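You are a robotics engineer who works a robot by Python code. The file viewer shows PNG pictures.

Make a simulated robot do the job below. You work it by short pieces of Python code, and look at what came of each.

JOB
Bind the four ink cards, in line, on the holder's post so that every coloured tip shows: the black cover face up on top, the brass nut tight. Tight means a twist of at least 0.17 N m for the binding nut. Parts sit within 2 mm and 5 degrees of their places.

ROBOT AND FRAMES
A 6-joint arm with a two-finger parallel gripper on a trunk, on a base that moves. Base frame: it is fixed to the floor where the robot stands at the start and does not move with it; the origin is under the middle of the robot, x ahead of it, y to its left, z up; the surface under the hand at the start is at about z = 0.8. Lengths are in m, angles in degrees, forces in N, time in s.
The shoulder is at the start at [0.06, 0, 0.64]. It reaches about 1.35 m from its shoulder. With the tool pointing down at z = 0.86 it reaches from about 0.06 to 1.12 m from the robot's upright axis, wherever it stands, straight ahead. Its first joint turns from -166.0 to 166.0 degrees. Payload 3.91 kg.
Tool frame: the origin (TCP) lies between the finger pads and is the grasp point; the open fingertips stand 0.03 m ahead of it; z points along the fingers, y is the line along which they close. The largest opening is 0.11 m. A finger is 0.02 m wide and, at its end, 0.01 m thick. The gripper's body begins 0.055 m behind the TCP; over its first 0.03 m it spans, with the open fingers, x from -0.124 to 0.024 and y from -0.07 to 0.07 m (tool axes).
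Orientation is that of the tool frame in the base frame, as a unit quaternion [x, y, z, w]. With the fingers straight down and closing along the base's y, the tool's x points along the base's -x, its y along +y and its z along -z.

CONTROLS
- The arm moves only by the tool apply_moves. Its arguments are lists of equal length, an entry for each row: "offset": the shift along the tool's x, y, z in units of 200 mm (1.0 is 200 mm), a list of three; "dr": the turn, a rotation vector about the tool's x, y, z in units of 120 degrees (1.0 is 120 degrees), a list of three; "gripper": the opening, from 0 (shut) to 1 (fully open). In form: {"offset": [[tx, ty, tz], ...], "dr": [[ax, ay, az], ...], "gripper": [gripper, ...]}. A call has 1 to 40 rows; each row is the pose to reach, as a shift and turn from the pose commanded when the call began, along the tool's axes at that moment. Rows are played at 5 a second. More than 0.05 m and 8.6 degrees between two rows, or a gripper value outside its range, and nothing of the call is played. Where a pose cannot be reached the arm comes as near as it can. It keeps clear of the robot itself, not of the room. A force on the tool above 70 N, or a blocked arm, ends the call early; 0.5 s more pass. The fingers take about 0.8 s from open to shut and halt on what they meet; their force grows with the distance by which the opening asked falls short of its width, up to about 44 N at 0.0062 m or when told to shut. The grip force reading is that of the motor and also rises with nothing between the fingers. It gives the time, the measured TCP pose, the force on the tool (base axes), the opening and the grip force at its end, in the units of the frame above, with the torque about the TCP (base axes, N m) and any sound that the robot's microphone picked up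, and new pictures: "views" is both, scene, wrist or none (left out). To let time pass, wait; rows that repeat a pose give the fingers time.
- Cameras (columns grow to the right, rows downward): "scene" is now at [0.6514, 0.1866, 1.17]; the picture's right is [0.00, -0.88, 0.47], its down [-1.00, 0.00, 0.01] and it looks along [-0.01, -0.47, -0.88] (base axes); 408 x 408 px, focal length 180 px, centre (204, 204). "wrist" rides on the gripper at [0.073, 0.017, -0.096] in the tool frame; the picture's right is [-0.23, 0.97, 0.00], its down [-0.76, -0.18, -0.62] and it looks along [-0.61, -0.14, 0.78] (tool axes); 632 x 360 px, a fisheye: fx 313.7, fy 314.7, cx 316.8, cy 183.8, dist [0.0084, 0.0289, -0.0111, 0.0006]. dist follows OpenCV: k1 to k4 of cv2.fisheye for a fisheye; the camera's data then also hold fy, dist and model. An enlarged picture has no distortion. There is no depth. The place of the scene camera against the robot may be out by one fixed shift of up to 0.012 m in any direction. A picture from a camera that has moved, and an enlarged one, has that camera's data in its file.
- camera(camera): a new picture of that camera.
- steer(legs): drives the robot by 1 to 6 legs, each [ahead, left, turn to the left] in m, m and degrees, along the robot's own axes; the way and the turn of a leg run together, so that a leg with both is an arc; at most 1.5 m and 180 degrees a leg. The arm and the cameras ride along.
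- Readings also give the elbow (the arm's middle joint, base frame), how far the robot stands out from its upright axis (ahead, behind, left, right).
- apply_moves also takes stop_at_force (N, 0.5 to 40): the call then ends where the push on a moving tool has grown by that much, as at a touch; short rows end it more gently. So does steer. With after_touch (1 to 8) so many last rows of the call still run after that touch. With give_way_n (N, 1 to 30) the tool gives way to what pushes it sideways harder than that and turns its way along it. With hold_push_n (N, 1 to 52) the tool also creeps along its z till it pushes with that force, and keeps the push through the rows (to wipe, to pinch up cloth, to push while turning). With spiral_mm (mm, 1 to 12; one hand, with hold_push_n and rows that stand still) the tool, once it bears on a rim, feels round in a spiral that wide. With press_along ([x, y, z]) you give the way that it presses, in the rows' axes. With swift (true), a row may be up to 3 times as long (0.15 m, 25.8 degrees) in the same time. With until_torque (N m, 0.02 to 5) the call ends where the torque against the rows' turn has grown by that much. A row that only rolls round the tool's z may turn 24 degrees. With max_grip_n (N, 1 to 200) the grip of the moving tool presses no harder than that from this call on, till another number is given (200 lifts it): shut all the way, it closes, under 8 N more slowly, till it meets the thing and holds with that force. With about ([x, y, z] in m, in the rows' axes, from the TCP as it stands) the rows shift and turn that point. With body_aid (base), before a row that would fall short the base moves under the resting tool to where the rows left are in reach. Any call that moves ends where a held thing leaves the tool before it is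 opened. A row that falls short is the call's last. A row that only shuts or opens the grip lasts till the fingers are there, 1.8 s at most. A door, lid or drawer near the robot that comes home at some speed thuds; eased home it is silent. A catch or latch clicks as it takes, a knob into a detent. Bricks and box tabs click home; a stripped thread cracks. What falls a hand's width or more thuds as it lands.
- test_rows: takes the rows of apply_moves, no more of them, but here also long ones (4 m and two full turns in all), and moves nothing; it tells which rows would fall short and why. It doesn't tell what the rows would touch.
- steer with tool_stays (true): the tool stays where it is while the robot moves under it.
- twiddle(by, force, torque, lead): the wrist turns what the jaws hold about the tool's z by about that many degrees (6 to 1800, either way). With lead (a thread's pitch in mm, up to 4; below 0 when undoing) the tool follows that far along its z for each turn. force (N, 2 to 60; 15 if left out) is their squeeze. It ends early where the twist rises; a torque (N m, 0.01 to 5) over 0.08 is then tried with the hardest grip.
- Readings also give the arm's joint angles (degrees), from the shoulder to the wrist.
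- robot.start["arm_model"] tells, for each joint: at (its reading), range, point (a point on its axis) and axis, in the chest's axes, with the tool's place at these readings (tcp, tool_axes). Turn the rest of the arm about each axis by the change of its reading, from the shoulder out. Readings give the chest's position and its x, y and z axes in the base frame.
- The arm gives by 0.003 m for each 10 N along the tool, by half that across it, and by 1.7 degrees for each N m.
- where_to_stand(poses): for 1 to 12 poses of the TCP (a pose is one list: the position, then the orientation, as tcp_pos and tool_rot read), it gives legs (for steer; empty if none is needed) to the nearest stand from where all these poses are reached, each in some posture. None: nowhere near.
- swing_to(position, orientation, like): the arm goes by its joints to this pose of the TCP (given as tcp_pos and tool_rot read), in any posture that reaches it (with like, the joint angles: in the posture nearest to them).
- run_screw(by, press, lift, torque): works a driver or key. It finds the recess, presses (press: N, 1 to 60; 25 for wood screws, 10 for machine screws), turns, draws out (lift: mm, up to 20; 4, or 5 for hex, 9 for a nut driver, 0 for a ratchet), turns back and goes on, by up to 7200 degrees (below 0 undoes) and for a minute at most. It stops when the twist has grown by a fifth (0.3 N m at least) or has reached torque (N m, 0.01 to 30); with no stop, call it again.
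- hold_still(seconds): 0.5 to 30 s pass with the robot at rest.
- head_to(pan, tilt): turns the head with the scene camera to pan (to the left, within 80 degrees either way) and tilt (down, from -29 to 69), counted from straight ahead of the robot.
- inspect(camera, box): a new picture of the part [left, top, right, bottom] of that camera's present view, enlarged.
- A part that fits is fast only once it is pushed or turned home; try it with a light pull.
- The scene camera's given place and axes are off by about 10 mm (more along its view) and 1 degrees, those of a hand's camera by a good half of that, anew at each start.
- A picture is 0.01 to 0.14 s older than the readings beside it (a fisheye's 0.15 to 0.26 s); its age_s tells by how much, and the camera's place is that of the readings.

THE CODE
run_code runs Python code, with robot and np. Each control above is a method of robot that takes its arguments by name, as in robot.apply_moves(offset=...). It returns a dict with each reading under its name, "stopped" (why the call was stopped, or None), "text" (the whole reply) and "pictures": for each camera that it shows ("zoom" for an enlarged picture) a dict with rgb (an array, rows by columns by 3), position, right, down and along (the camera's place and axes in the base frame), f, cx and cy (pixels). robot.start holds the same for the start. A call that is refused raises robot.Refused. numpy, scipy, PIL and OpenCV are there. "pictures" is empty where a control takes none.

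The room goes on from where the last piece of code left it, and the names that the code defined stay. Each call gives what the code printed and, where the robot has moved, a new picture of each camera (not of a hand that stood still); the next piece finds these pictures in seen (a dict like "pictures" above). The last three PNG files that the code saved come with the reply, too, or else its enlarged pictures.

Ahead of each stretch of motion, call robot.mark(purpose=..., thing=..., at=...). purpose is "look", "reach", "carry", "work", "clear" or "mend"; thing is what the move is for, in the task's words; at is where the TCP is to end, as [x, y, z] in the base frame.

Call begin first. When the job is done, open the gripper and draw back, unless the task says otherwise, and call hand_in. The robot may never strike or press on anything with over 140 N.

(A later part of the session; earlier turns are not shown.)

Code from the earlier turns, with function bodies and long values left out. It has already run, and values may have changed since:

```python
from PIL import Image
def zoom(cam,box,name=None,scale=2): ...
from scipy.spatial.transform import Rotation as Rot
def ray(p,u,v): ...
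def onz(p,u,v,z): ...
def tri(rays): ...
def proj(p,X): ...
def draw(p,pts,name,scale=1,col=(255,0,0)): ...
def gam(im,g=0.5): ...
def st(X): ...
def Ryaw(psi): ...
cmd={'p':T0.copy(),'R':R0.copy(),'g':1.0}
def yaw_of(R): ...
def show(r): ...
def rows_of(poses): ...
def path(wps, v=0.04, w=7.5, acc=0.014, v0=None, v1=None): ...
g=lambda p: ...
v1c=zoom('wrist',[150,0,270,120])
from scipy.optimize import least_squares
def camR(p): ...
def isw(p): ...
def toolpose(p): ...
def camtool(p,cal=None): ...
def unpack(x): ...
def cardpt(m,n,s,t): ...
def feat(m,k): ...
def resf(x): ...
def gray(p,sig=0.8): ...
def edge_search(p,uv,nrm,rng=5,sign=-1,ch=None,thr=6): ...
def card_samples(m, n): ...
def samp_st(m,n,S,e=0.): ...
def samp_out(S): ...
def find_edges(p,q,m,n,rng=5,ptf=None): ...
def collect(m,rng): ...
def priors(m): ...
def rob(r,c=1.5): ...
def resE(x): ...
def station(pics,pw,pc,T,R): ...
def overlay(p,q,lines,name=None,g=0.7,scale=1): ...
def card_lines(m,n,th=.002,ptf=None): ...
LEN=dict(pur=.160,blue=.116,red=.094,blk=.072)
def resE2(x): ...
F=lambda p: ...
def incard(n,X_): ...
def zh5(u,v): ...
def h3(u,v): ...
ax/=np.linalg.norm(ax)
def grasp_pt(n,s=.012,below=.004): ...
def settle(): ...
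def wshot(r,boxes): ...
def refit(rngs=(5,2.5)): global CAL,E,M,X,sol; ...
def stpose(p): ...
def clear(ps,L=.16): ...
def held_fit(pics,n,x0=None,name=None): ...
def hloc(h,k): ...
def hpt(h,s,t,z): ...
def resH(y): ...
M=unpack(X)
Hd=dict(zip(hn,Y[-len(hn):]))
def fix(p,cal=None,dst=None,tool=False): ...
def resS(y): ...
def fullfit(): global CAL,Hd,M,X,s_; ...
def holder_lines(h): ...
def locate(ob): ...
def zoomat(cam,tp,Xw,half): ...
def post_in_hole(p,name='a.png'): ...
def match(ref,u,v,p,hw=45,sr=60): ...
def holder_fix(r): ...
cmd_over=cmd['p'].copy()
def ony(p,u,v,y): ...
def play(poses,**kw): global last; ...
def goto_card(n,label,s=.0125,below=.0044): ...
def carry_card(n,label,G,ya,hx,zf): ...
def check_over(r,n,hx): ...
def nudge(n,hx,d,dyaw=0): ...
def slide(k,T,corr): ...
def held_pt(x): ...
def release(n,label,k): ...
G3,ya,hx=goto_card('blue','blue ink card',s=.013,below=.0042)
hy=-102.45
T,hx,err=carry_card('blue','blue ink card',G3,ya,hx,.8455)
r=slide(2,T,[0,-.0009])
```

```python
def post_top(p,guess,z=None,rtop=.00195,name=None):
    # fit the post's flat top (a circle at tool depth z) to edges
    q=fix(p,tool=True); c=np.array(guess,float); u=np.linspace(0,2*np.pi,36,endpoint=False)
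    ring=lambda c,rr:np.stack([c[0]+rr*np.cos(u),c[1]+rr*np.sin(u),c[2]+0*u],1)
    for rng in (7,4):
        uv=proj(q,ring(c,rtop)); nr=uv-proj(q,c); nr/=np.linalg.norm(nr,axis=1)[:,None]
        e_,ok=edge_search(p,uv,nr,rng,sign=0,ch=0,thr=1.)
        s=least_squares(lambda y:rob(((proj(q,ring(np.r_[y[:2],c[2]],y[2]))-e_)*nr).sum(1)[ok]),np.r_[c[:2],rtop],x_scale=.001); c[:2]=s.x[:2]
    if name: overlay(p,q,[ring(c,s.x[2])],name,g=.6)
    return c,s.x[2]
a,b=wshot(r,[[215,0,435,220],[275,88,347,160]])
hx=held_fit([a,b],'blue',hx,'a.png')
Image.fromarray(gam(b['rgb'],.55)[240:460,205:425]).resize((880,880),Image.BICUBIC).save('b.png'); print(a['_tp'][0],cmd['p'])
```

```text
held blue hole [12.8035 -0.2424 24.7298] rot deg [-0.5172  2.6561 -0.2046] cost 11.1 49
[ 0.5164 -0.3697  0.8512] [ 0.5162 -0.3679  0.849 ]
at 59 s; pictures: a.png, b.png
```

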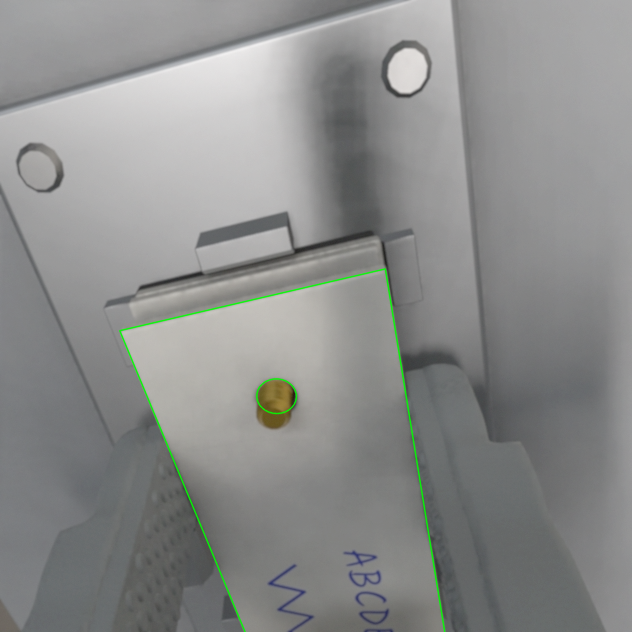

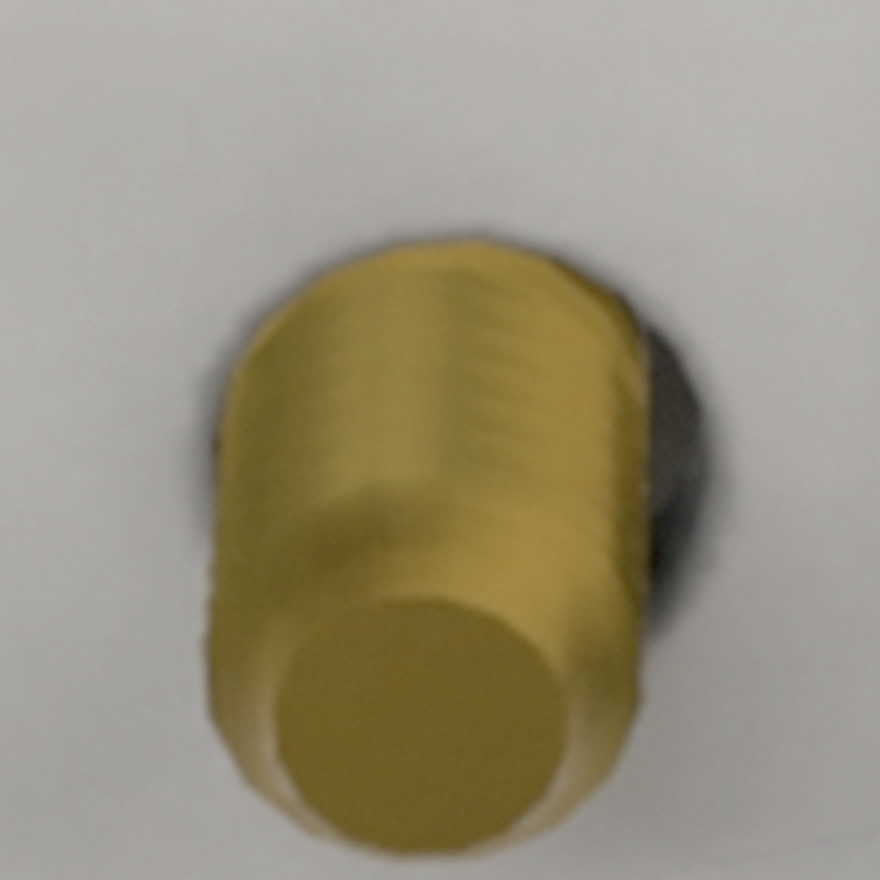

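```python
for zt in(.017,.0176,.0182):
    pt=onz(fix(b,tool=True),310.25,421.75,zt); d=pt-hx[:3]; d[2]=0; print(pt*1000,d*1000,a['_tp'][1]@d*1000)
```

```text
[12.8665 -0.6073 17.    ] [ 0.063  -0.3649  0.    ] [-0.3432  0.1391 -0.0004]
[12.5408 -0.7032 17.6   ] [-0.2627 -0.4608  0.    ] [-0.5061 -0.1587  0.0001]
[12.2152 -0.7991 18.2   ] [-0.5883 -0.5567  0.    ] [-0.6691 -0.4565  0.0007]
at 59 s; pictures: none, as the robot has not moved
```

```python
q=cmd['p']+[-.0005,.0001,0]
r=play([(q+[0,0,-z],cmd['R'],0) for z in(0,.0012,.0028,.004,.0046)],stop_at_force=7)
a=zoom('wrist',[215,0,435,220]); Image.fromarray(gam(a['rgb'],.6)).save('a.png')
```

```text
t 60.2 tcp [0.5152, -0.3687, 0.849] yaw -102.18 z [-0.0003 -0.0028 -1.    ] F [-0.6, 0.6, -0.3] T [0.01, 0.02, -0.01] w 0.0431 gf 12.1 stop None
at 60 s; pictures: scene, wrist, a.png
```

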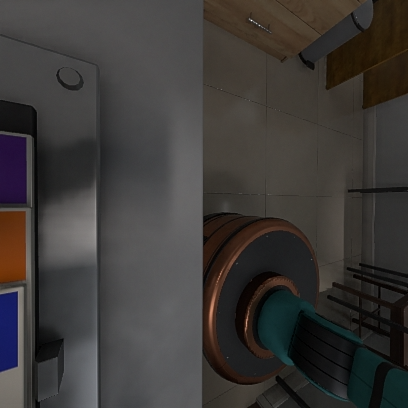

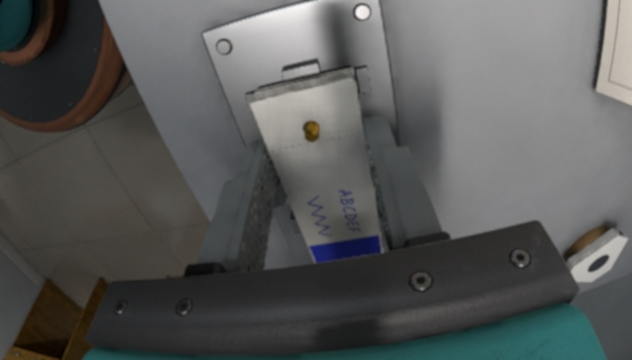

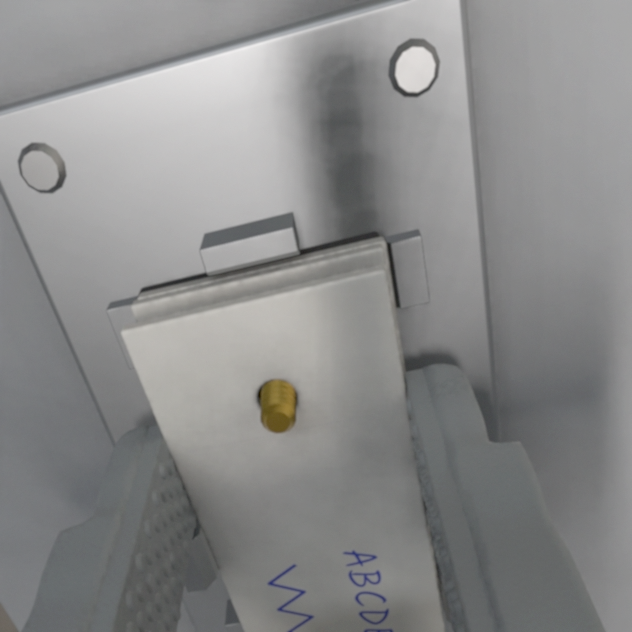

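```python
q=cmd['p'].copy()
r=play([(q+[0,0,-z],cmd['R'],0) for z in(.0015,.0028)],stop_at_force=7)
if r['stopped'] is None: release('blue','blue ink card',2)
```

```text
t 60.8 tcp [0.5156, -0.3686, 0.8488] yaw -102.18 z [-0.0003 -0.0028 -1.    ] F [-0.1, -1.9, 3.2] T [0.0, 0.02, 0.03] w 0.0431 gf 11.7 stop None
t 62.2 tcp [0.5148, -0.3681, 0.8461] yaw -102.18 z [-0.0016 -0.0013 -1.    ] F [0.1, -0.2, -0.8] T [0.01, 0.02, -0.02] w 0.0563 gf 0.1 stop None
t 62.7 tcp [0.5148, -0.3688, 0.8475] yaw -102.18 z [-0.0016 -0.0013 -1.    ] F [0.8, -0.4, 0.3] T [0.01, 0.01, 0.03] w 0.0563 gf 0.0 stop None
held blue hole [13.4347 -0.3371 29.793 ] rot deg [ 3.4736 -0.1296 -1.0816] cost 9.5 38
top over back card 7.816047025520967 cmd [ 0.5157 -0.3678  0.8416] act [ 0.5156 -0.3687  0.8475]
at 63 s; pictures: scene, wrist, a.png
```

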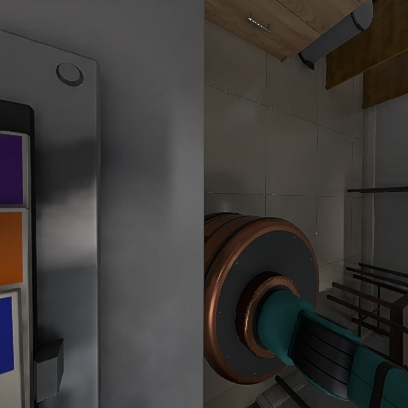

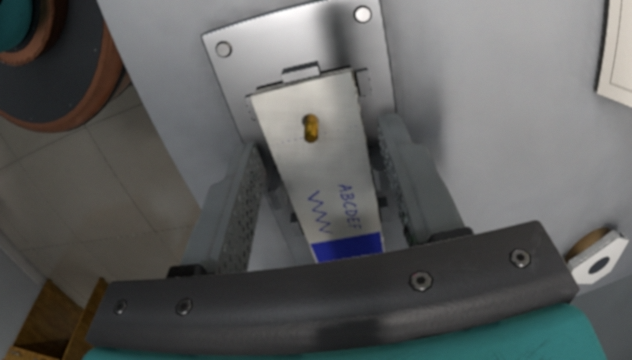

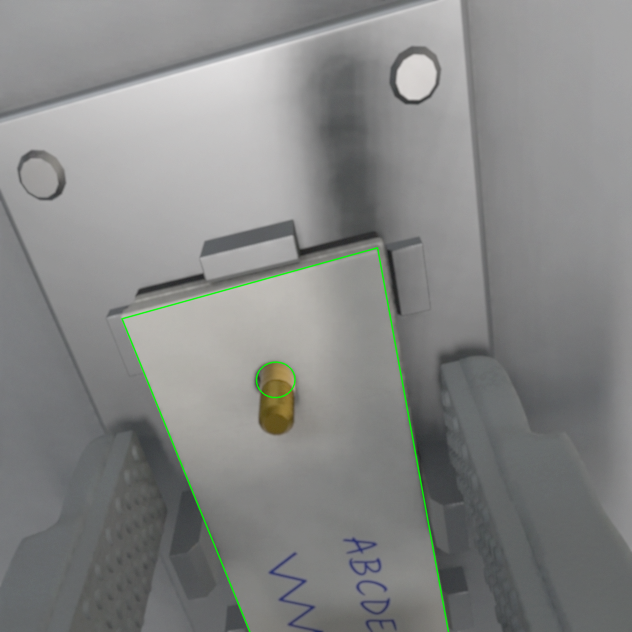

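```python
p=zoom('wrist',[240,50,380,190]); Image.fromarray(p['rgb']).resize((948,948),Image.BICUBIC).save('a.png')
p=zoom('scene',[0,240,100,340]); Image.fromarray(gam(p['rgb'],.6)).resize((816,816),Image.BICUBIC).save('b.png')
```

```text
at 63 s; pictures: a.png, b.png
```

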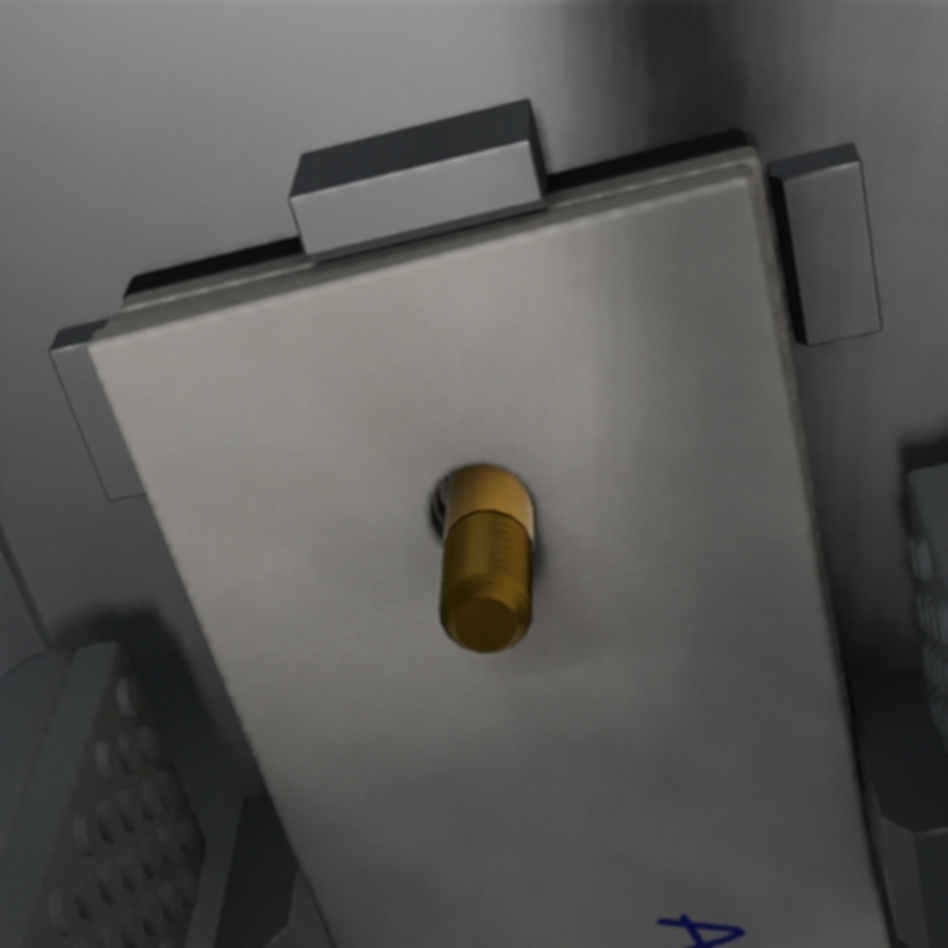

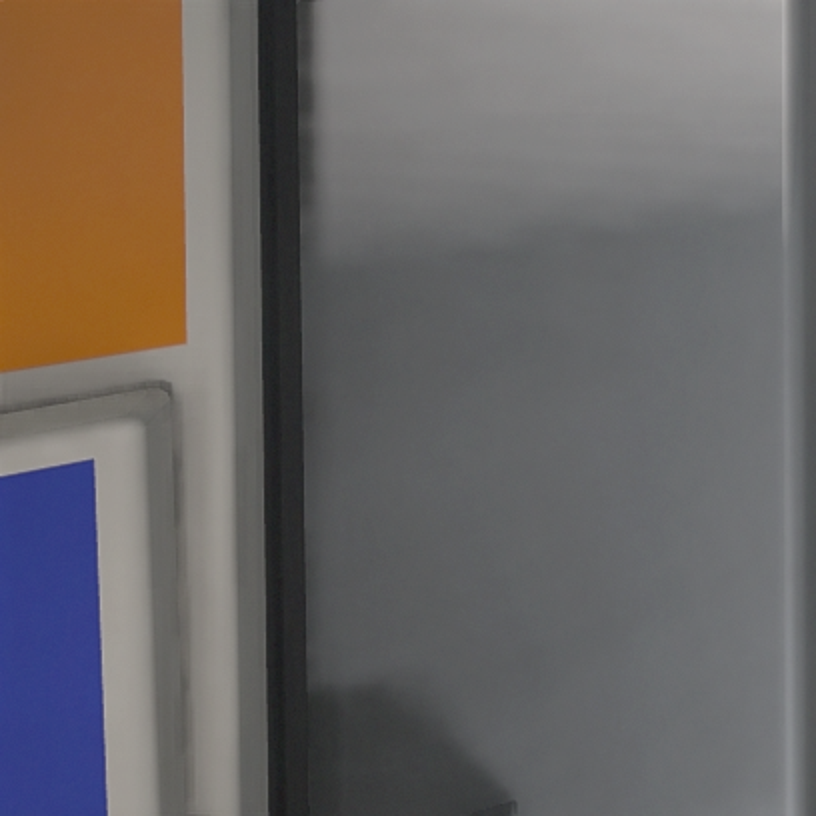

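```python
cmd['p'][2]=.8442
G4,ya,hx=goto_card('red','red ink card',s=.0135,below=.0042)
```

```text
24 0.05444319490737357 every row is in reach
t 68.0 tcp [0.6114, -0.0554, 0.8375] yaw -10.33 z [-0.0042 -0.0016 -1.    ] F [-0.7, 0.0, 0.6] T [-0.02, -0.02, 0.0] w 0.0563 gf 0.1 stop None
t 68.5 tcp [0.6114, -0.0555, 0.8376] yaw -10.44 z [-0.0042 -0.0016 -1.    ] F [0.3, 0.0, -0.6] T [0.02, -0.01, -0.02] w 0.0563 gf 0.0 stop None
held red hole [12.2254  0.9415 24.0069] rot deg [-0.1918 -0.0714  0.2401] cost 1.5 51
at 68 s; pictures: scene, wrist, a.png
```

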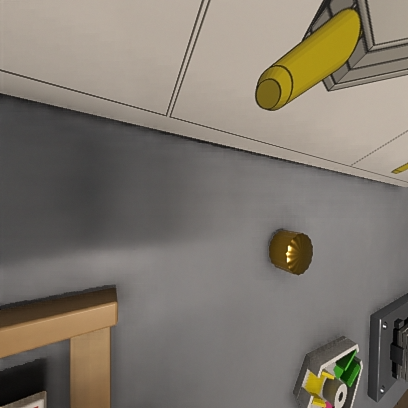

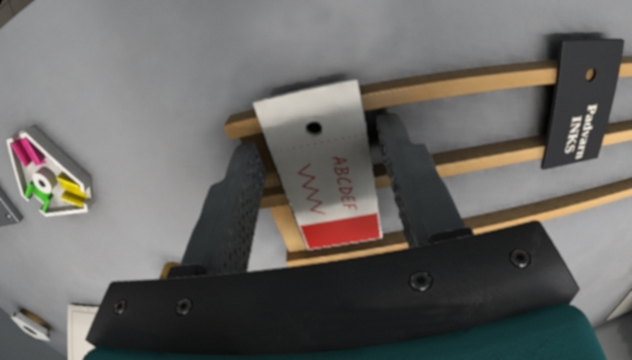

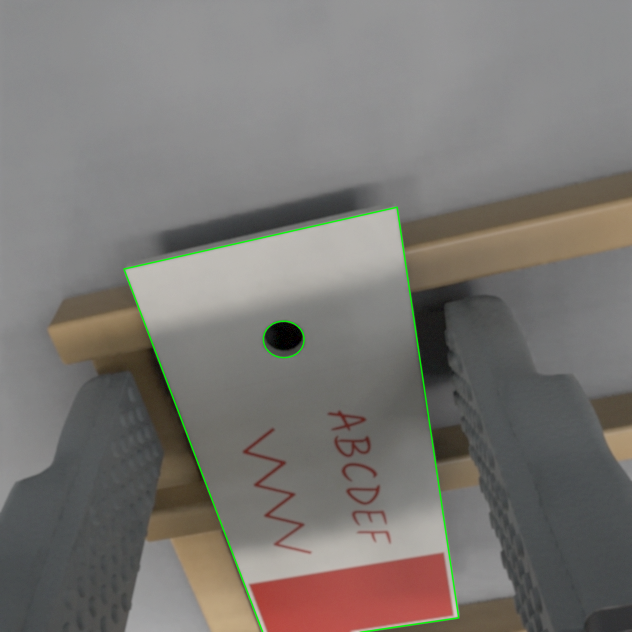

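```python
r6=last; pw=robot.camera(camera='wrist')['pictures']['wrist']; n6=zoom('scene',[257,218,325,286]); station([n6],pw,n6,r6['tcp_pos'],Rot.from_quat(r6['tool_rot']).as_matrix())
Image.fromarray(gam(n6['rgb'],.55)).resize((816,816),Image.BICUBIC).save('c.png')
cmd['p'][2]-=.0012
def carry_card(n,label,G,ya,hx,zf,pre=None):
    PP=cmd_over+ax*(hx[0]-.0135)+[0,0,.003+hx[2]-.0253]; mid=(G+PP)/2+[-.02,0,0]
    cl=[(cmd['p'],cmd['R'],0)] if pre is None else [(cmd['p']+pre,cmd['R'],.05/.11),(cmd['p']+pre,cmd['R'],0)]
    r=play(cl,max_grip_n=15); assert .039<r['gripper_width']<.046
    ps=path([(*(cmd['p']+[0,0,.02]),ya,0),(G[0]-.01,G[1]-.03,.885,ya-5,0),(mid[0],mid[1],.905,(ya+hy)/2,0),(PP[0]+.004,PP[1]+.022,.893,hy+3,0),(*(PP+[0,0,.012]),hy,0),(*PP,hy,0)],v=.04,v0=.006,v1=.003)
    t=robot.test_rows(**rows_of(ps))['text']; print(len(ps),clear(ps,LEN[n]),t); assert clear(ps,LEN[n])>.02 and 'every row' in t
    robot.mark(purpose='carry',thing=label,at=[PP[0],PP[1],zf])
    play(ps); r=settle()
    return check_over(r,n,np.r_[hx[0],0,hx[2],0,0,0])
hx[2]+=.0015; cmd_over[:2]=[.5157,-.3683]
T,hx,err=carry_card('red','red ink card',G4,ya,hx,.848,pre=np.array([0,.0005,.0018]))
```

```text
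t 69.8 tcp [0.611, -0.0557, 0.839] yaw -10.33 z [-0.0022 -0.0018 -1.    ] F [0.0, -0.2, 1.1] T [0.02, 0.0, -0.02] w 0.0434 gf 13.0 stop None
24 0.05659830479271745 every row is in reach
t 74.8 tcp [0.5162, -0.3685, 0.8673] yaw -102.59 z [ 0.0009 -0.0044 -1.    ] F [-0.5, 0.0, -0.3] T [0.0, -0.01, 0.02] w 0.0433 gf 13.0 stop None
t 75.3 tcp [0.516, -0.3681, 0.867] yaw -102.59 z [ 0.0009 -0.0044 -1.    ] F [0.4, -0.3, 0.4] T [0.02, -0.04, 0.0] w 0.0433 gf 13.6 stop None
['kB_0', 'nB_t0', 'kA_0', 'nA_t0', 'kB_1', 'sB_t0', 'sB_t1']
res [-0.3  0.4 -0.3 -0.6 -0.2  0.2  0.9  0.  -0.3  0.2  0.  -0.   0.4  0.   0.4 -0.2  0.2 -0.   0.2  0. ] tool [ 0.5168 -0.367   0.8672] -102.6 cmd-act [-0.0008 -0.     -0.0041]
held red hole [11.9959 -0.165  26.1111] rot deg [-0.3312 -0.2164  0.0393] cost 6.4 60
post-hole [-0.3385 -0.8914 -7.865 ] s,t 0.9432814162188601 -0.13908871060435476
at 75 s; pictures: scene, wrist, c.png, a.png, b.png
```

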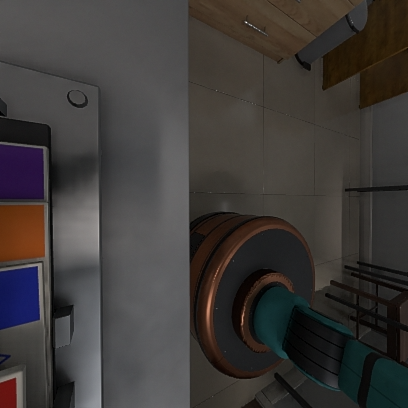

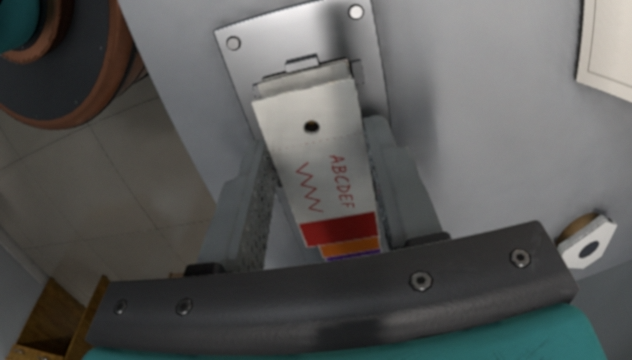

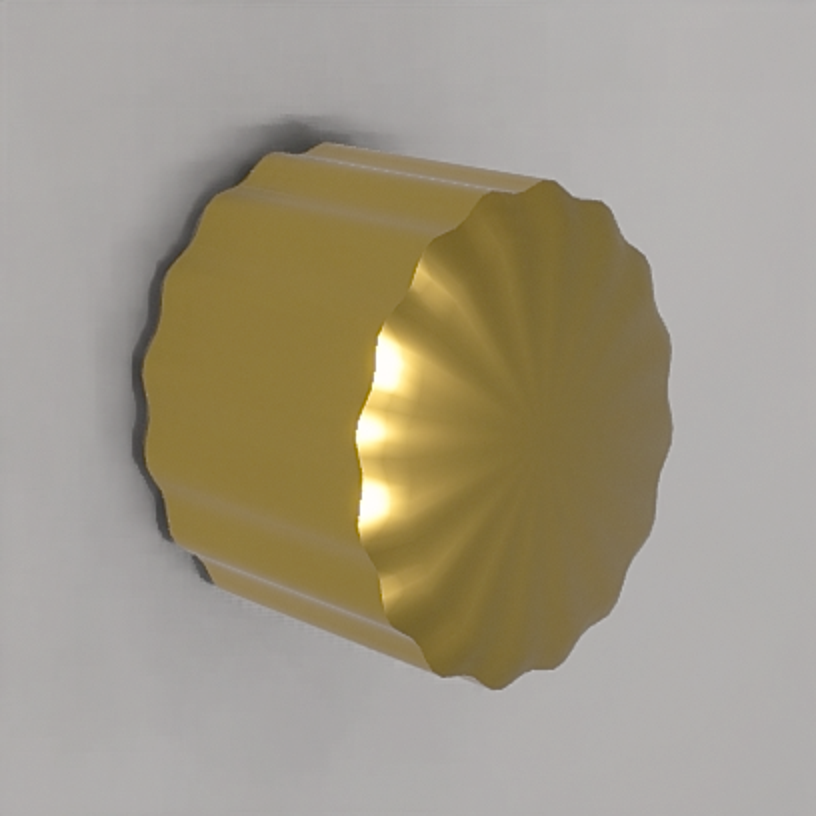

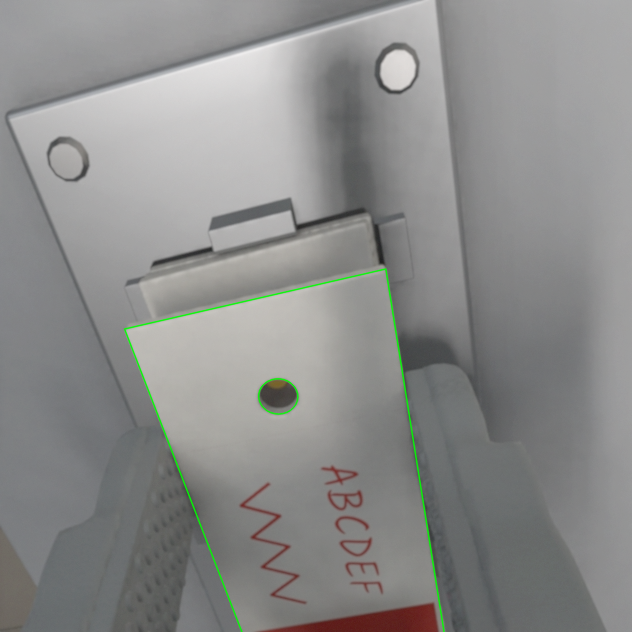

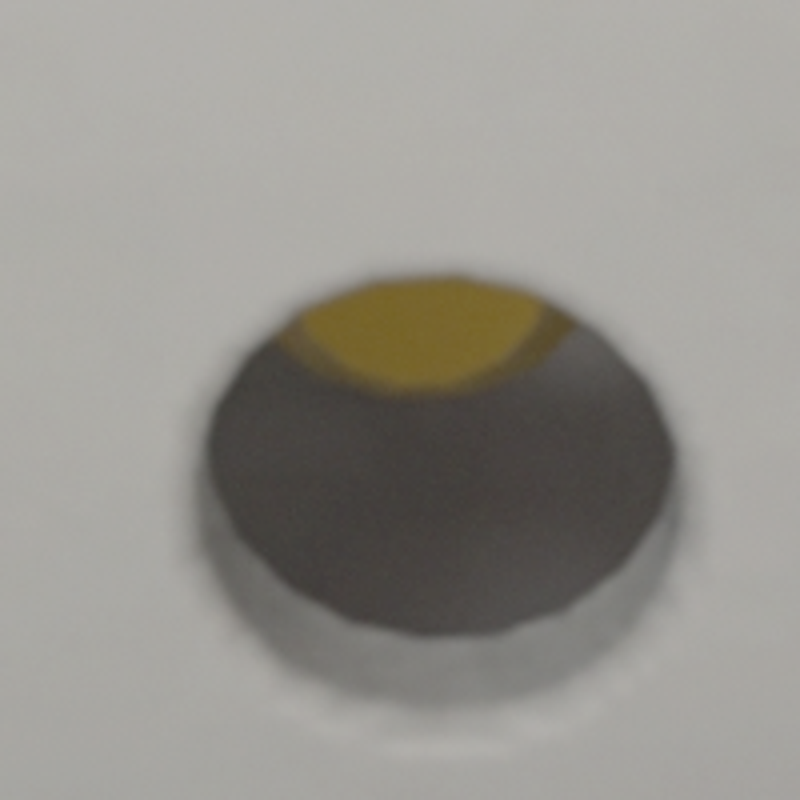

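```python
def slide(k,T,corr,f=6):
    dz=T[2]-(Hd['z']+.0025*k+.0305); q=cmd['p']+np.r_[corr,0]
    zs=np.r_[.001,np.linspace(.003,dz-.006,int(np.ceil((dz-.009)/.003))+1),dz-.0045,dz-.003,dz-.0015,dz]
    r=play([(q+[0,0,-z],cmd['R'],0) for z in zs],stop_at_force=f)
    a=zoom('wrist',[215,0,435,220]); Image.fromarray(gam(a['rgb'],.6)).save('a.png')
    b=zoom('wrist',[275,88,347,160]); Image.fromarray(gam(b['rgb'],.55)[260:480,205:425]).resize((880,880),Image.BICUBIC).save('b.png'); return r
r=slide(3,T,[-.0004,-.0006])
```

```text
t 77.4 tcp [0.515, -0.3677, 0.8548] yaw -102.59 z [ 0.0009 -0.0044 -1.    ] F [1.8, 0.1, 0.8] T [0.0, -0.05, 0.04] w 0.0435 gf 13.3 stop stopped in row 8: the force on the tool changed by as much as was asked; the commanded pose now lies on the row's line, as far along as the tool got
at 77 s; pictures: scene, wrist, a.png, b.png
```

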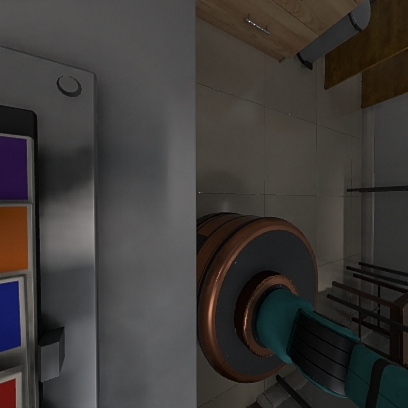

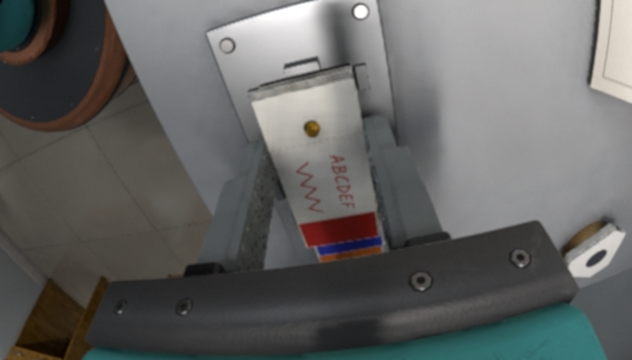

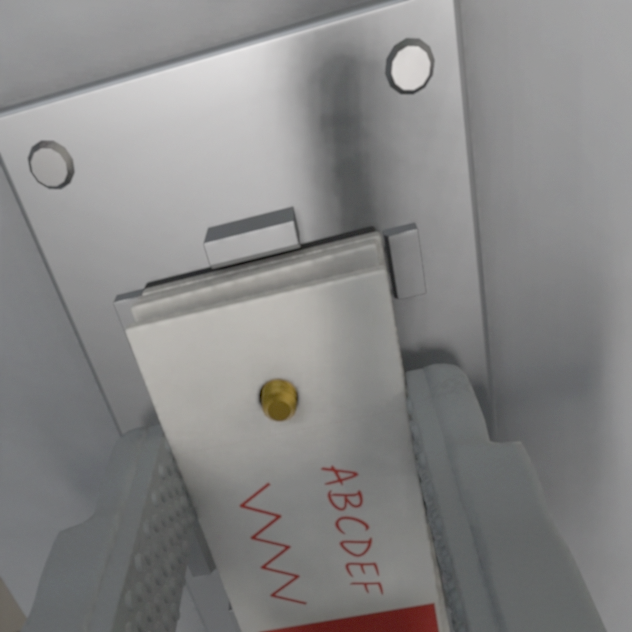

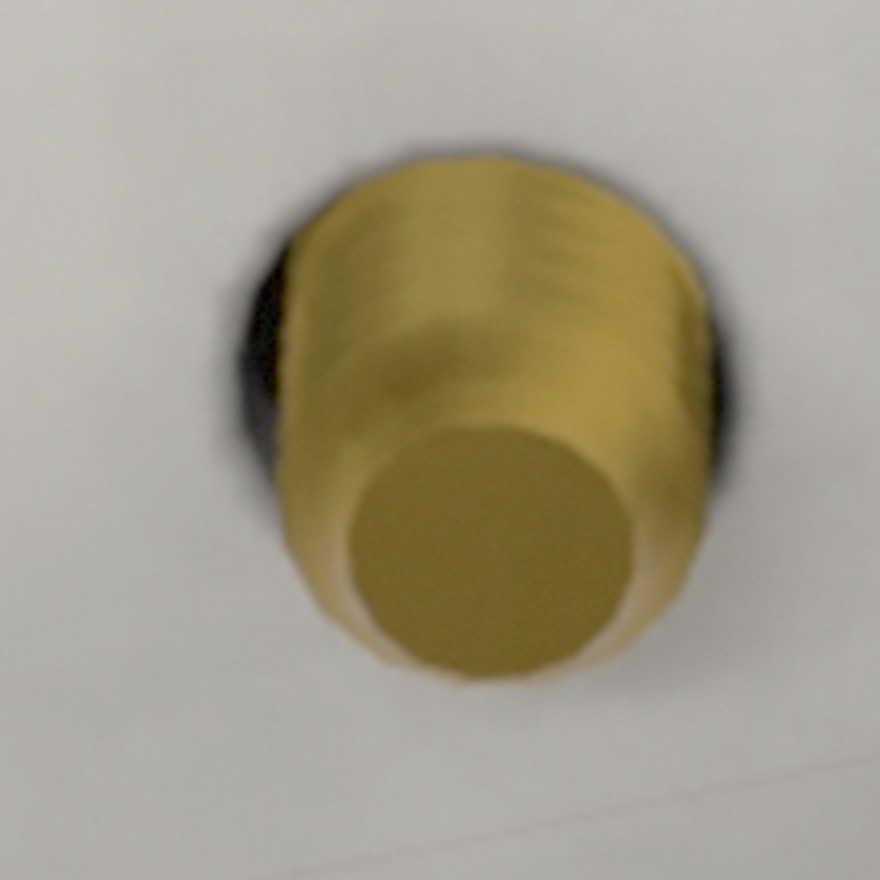

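```python
a,b=wshot(r,[[215,0,435,220],[275,88,347,160]]); hx=held_fit([a,b],'red',hx)
pt=onz(fix(b,tool=True),327.75,398.25,.8543-.8332); d=pt-hx[:3]; d[2]=0; d=a['_tp'][1]@d; print(d*1000)
q=cmd['p']+[.0007,np.clip(d[1],-.0004,.0004),0]
r=play([(q+[0,0,-z],cmd['R'],0) for z in(.0002,.0015,.003,.0045,.006,.007)],stop_at_force=8)
a=zoom('wrist',[215,0,435,220]); Image.fromarray(gam(a['rgb'],.6)).save('a.png')
```

```text
held red hole [11.992  -0.1286 26.3245] rot deg [0.391  0.3503 0.2111] cost 8.6 53
[ 0.1448 -0.1687  0.001 ]
t 79.5 tcp [0.5162, -0.3687, 0.8511] yaw -102.50 z [ 0.  0. -1.] F [-0.2, -0.8, 1.8] T [-0.04, 0.0, -0.01] w 0.0434 gf 12.9 stop stopped in row 6: the force on the tool changed by as much as was asked; the commanded pose now lies on the row's line, as far along as the tool got
at 80 s; pictures: scene, wrist, a.png
```

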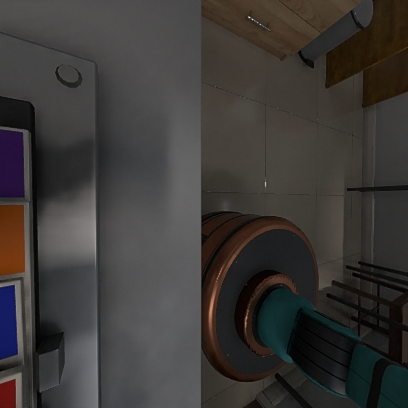

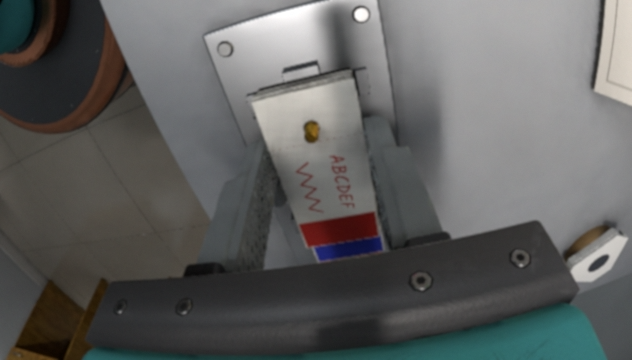

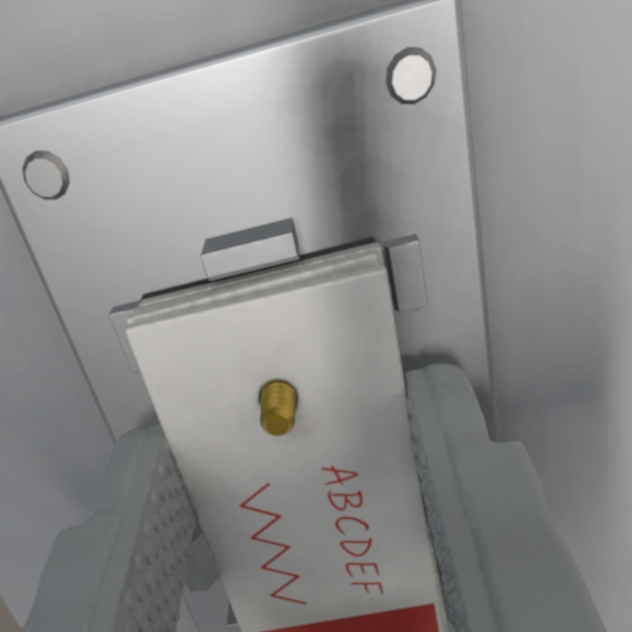

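```python
release('red','red ink card',3)
p=zoom('wrist',[240,50,380,190]); Image.fromarray(p['rgb']).resize((948,948),Image.BICUBIC).save('a.png'); pr=p
p=zoom('scene',[0,300,108,408]); Image.fromarray(gam(p['rgb'],.6)).resize((816,816),Image.BICUBIC).save('b.png')
```

```text
t 80.2 tcp [0.5163, -0.3689, 0.851] yaw -102.50 z [ 0.0003  0.0028 -1.    ] F [0.6, 0.1, -0.2] T [0.0, 0.0, 0.02] w 0.0554 gf 0.0 stop None
t 80.8 tcp [0.5163, -0.3689, 0.851] yaw -102.50 z [ 0.0003  0.0028 -1.    ] F [0.3, 0.1, -0.9] T [0.03, 0.0, 0.0] w 0.0554 gf 0.0 stop None
held red hole [12.194  -0.3073 28.4735] rot deg [0.0022 0.3964 0.1931] cost 4.4 58
top over back card 12.256195207190789 cmd [ 0.5163 -0.3678  0.8491] act [ 0.5165 -0.3685  0.8506]
at 81 s; pictures: scene, wrist, a.png, b.png
```

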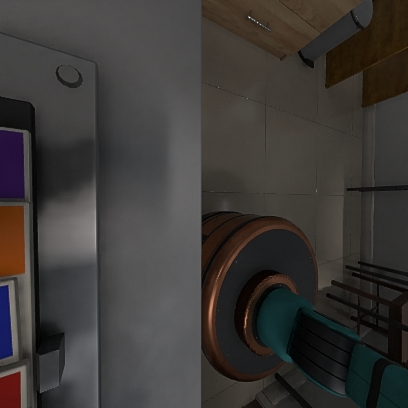

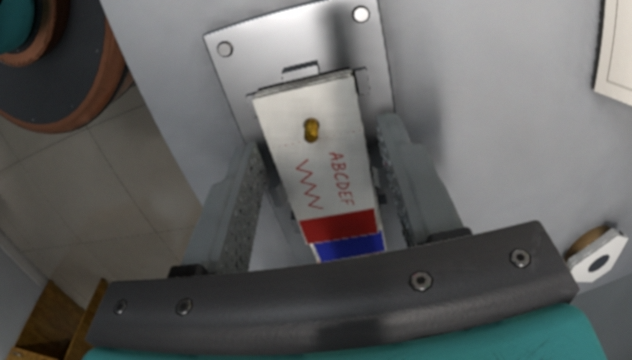

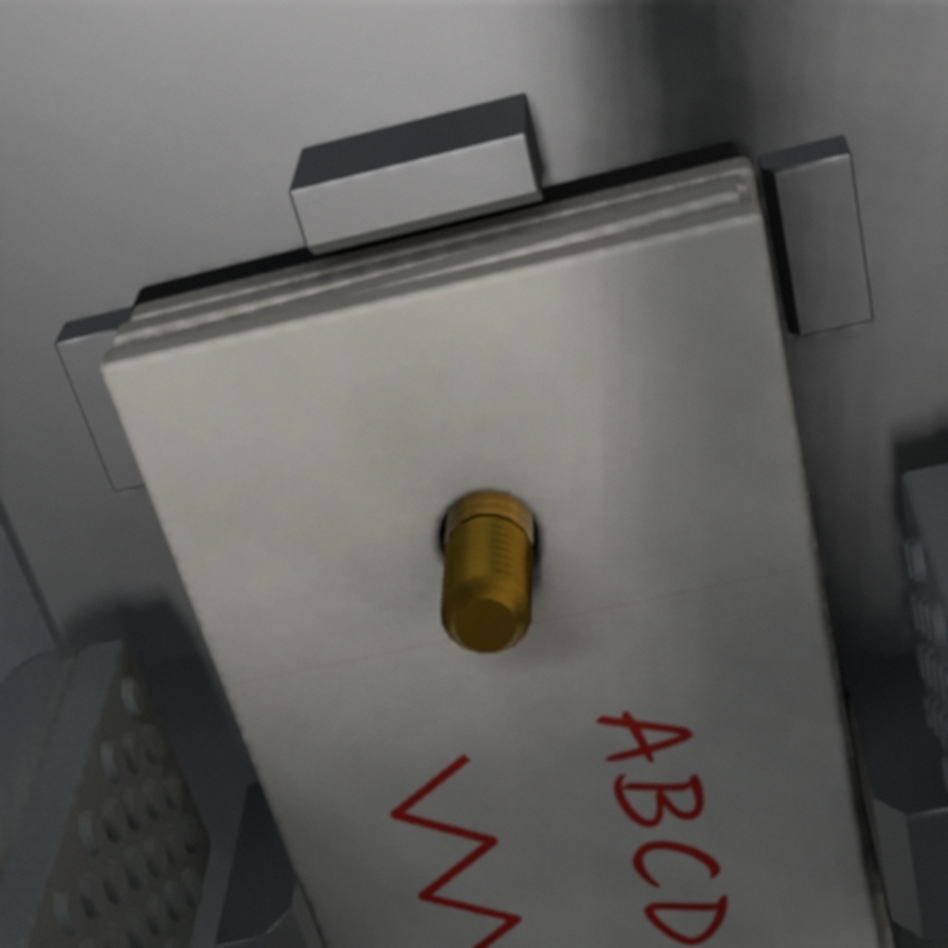

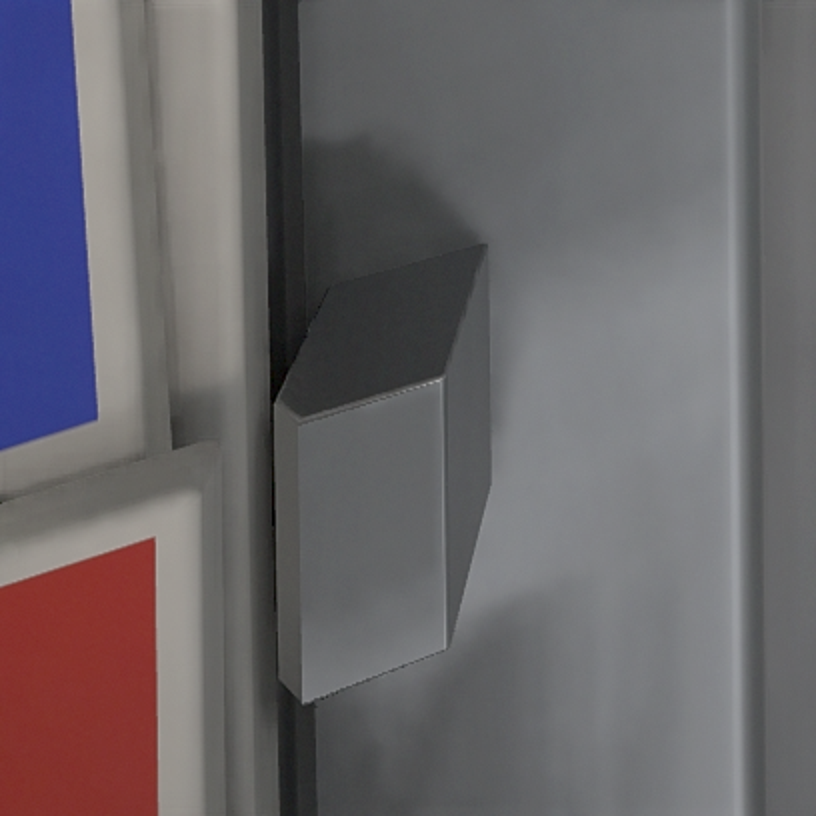

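```python
print('rail',[incard('blk',onz(F(v1c),u,v,M['z']-.003)) for u,v in [(434,160),(459,217),(167,243),(190,295)]])
G5,ya,hx=goto_card('blk','black cover',s=.0145,below=.0012)
p=zoom('wrist',[235,60,405,230]); Image.fromarray(gam(p['rgb'],.55)).resize((948,948),Image.BICUBIC).save('b.png')
```

```text
rail [array([-4.5, 21.3]), array([ 3.4, 21.8]), array([ -4.2, -23.8]), array([  3.3, -24.4])]
24 0.06486444327397828 every row is in reach
t 86.5 tcp [0.6321, 0.0815, 0.8406] yaw -10.33 z [-0.0043 -0.0036 -1.    ] F [-0.3, 0.1, 0.1] T [0.02, 0.04, 0.01] w 0.0554 gf 0.0 stop None
t 87.0 tcp [0.6321, 0.0815, 0.8405] yaw -10.33 z [-0.0043 -0.0036 -1.    ] F [-0.2, -0.4, 0.1] T [-0.01, -0.02, 0.02] w 0.0554 gf 0.1 stop None
held blk hole [12.9132  0.8484 28.176 ] rot deg [-0.208   0.2057  0.1632] cost 0.4 22
at 87 s; pictures: scene, wrist, a.png, b.png
```

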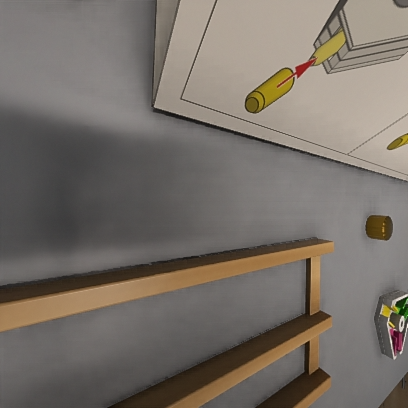

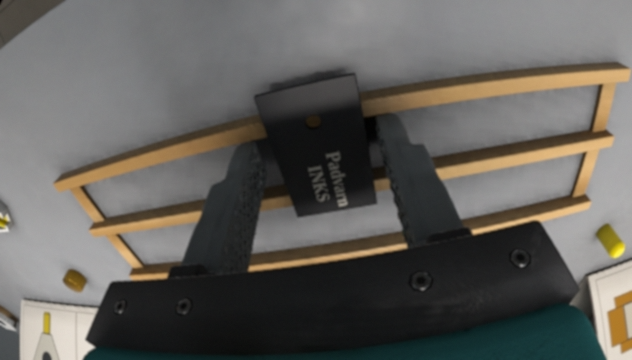

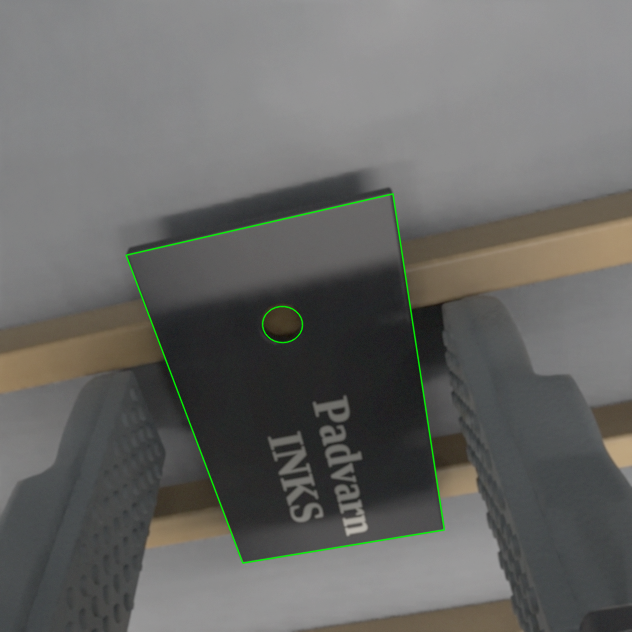

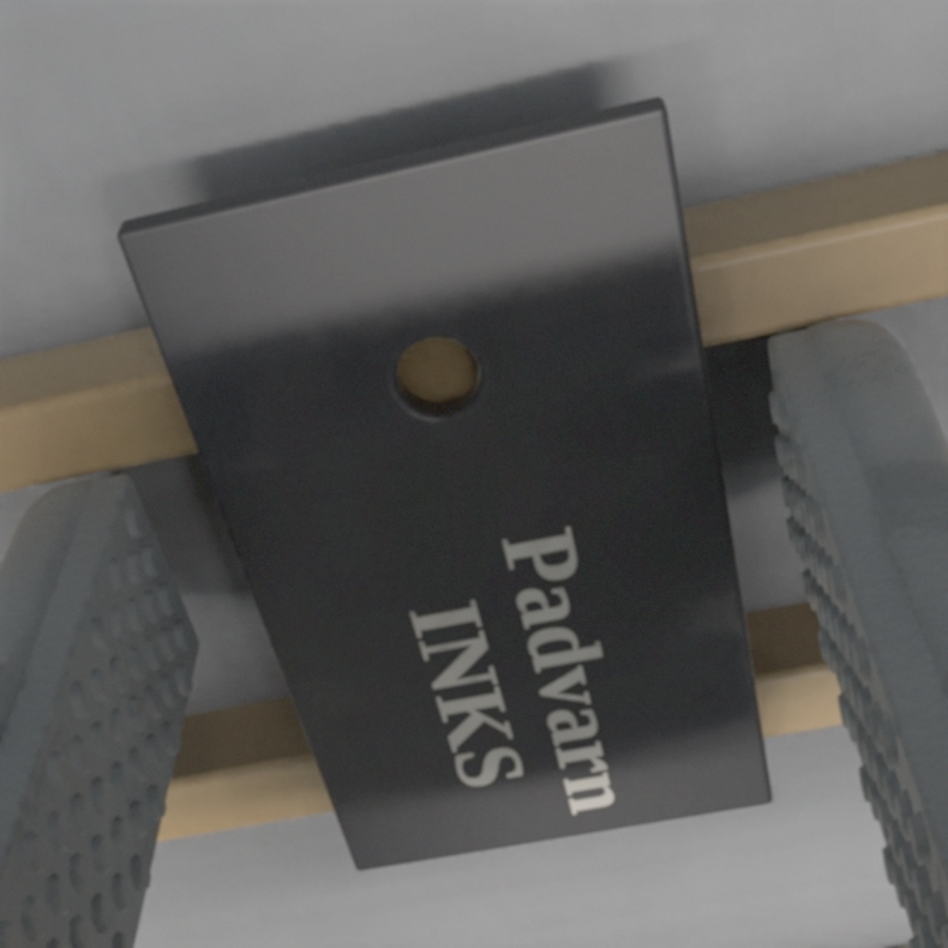

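```python
r=play([(cmd['p']+[.001,.0004,-.0016],cmd['R'],.05/.11)]); r=settle()
a,=wshot(r,[[215,20,435,240]]); hx=held_fit([a],'blk',hx+[.001,-.0005,-.0015,0,0,0],'a.png')
```

```text
t 87.7 tcp [0.6326, 0.082, 0.8396] yaw -10.33 z [-0.0045 -0.0056 -1.    ] F [0.2, 0.2, -0.4] T [0.01, -0.03, -0.02] w 0.0498 gf 0.1 stop None
t 88.2 tcp [0.6326, 0.082, 0.8396] yaw -10.33 z [-0.0045 -0.0056 -1.    ] F [0.4, 0.2, 0.1] T [0.0, 0.02, 0.01] w 0.0498 gf 0.0 stop None
held blk hole [14.3858  0.1881 26.7526] rot deg [-0.2122  0.2441  0.1901] cost 0.5 25
at 88 s; pictures: scene, wrist, a.png
```

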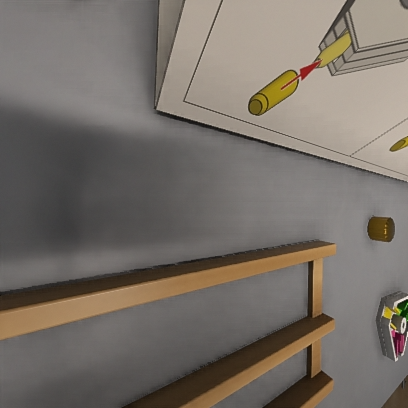

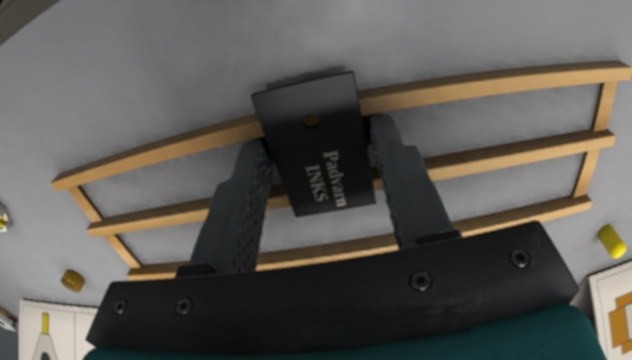

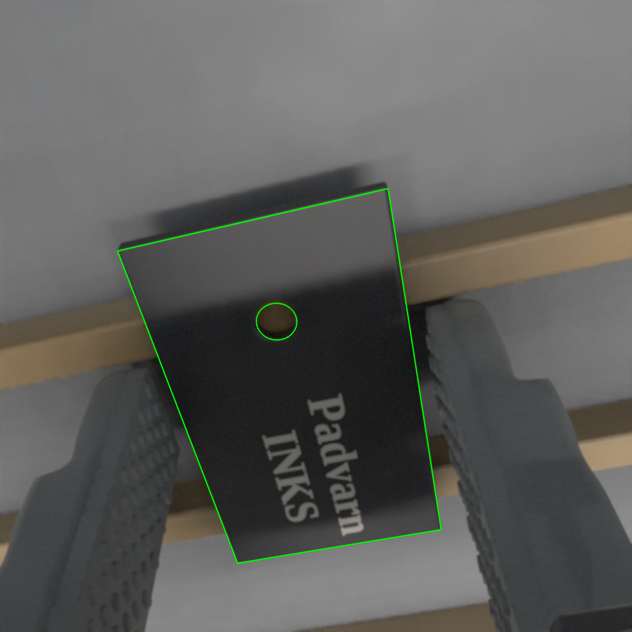

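```python
cmd_over[:2]=[.5158,-.3689]
T,hx,err=carry_card('blk','black cover',G5,ya,hx,.852)
```

```text
t 89.2 tcp [0.6324, 0.0817, 0.8395] yaw -10.33 z [-0.0018  0.0022 -1.    ] F [0.0, 1.2, -1.1] T [0.02, -0.04, 0.0] w 0.0436 gf 11.6 stop None
24 0.06506991544017239 every row is in reach
t 94.8 tcp [0.5147, -0.3711, 0.8639] yaw -102.34 z [-0.0003 -0.0028 -1.    ] F [-0.1, 0.4, 0.3] T [0.02, 0.02, 0.04] w 0.0436 gf 12.0 stop None
t 95.3 tcp [0.5148, -0.3708, 0.8644] yaw -102.34 z [-0.0003 -0.0028 -1.    ] F [-0.3, -0.1, 1.0] T [0.0, 0.02, -0.03] w 0.0436 gf 12.3 stop None
['kB_0', 'nB_t0', 'nA_t0', 'kB_1', 'sB_t0', 'sB_t1']
res [-0.5  0.5 -0.2 -0.6  0.4  0.1  0.4  0.1 -0.2 -0.4 -0.7  0.2  0.7 -0.1 -0.3 -0.1  0.1 -0. ] tool [ 0.5152 -0.371   0.8644] -102.42 cmd-act [ 0.0004  0.0012 -0.    ]
held blk hole [14.433  -0.2382 27.0275] rot deg [ 0.1408 -0.3173 -0.0019] cost 5.6 41
post-hole [ 0.859   0.6028 -4.1906] s,t -0.7732534982146115 0.7094861528573115
at 95 s; pictures: scene, wrist, a.png, b.png
```

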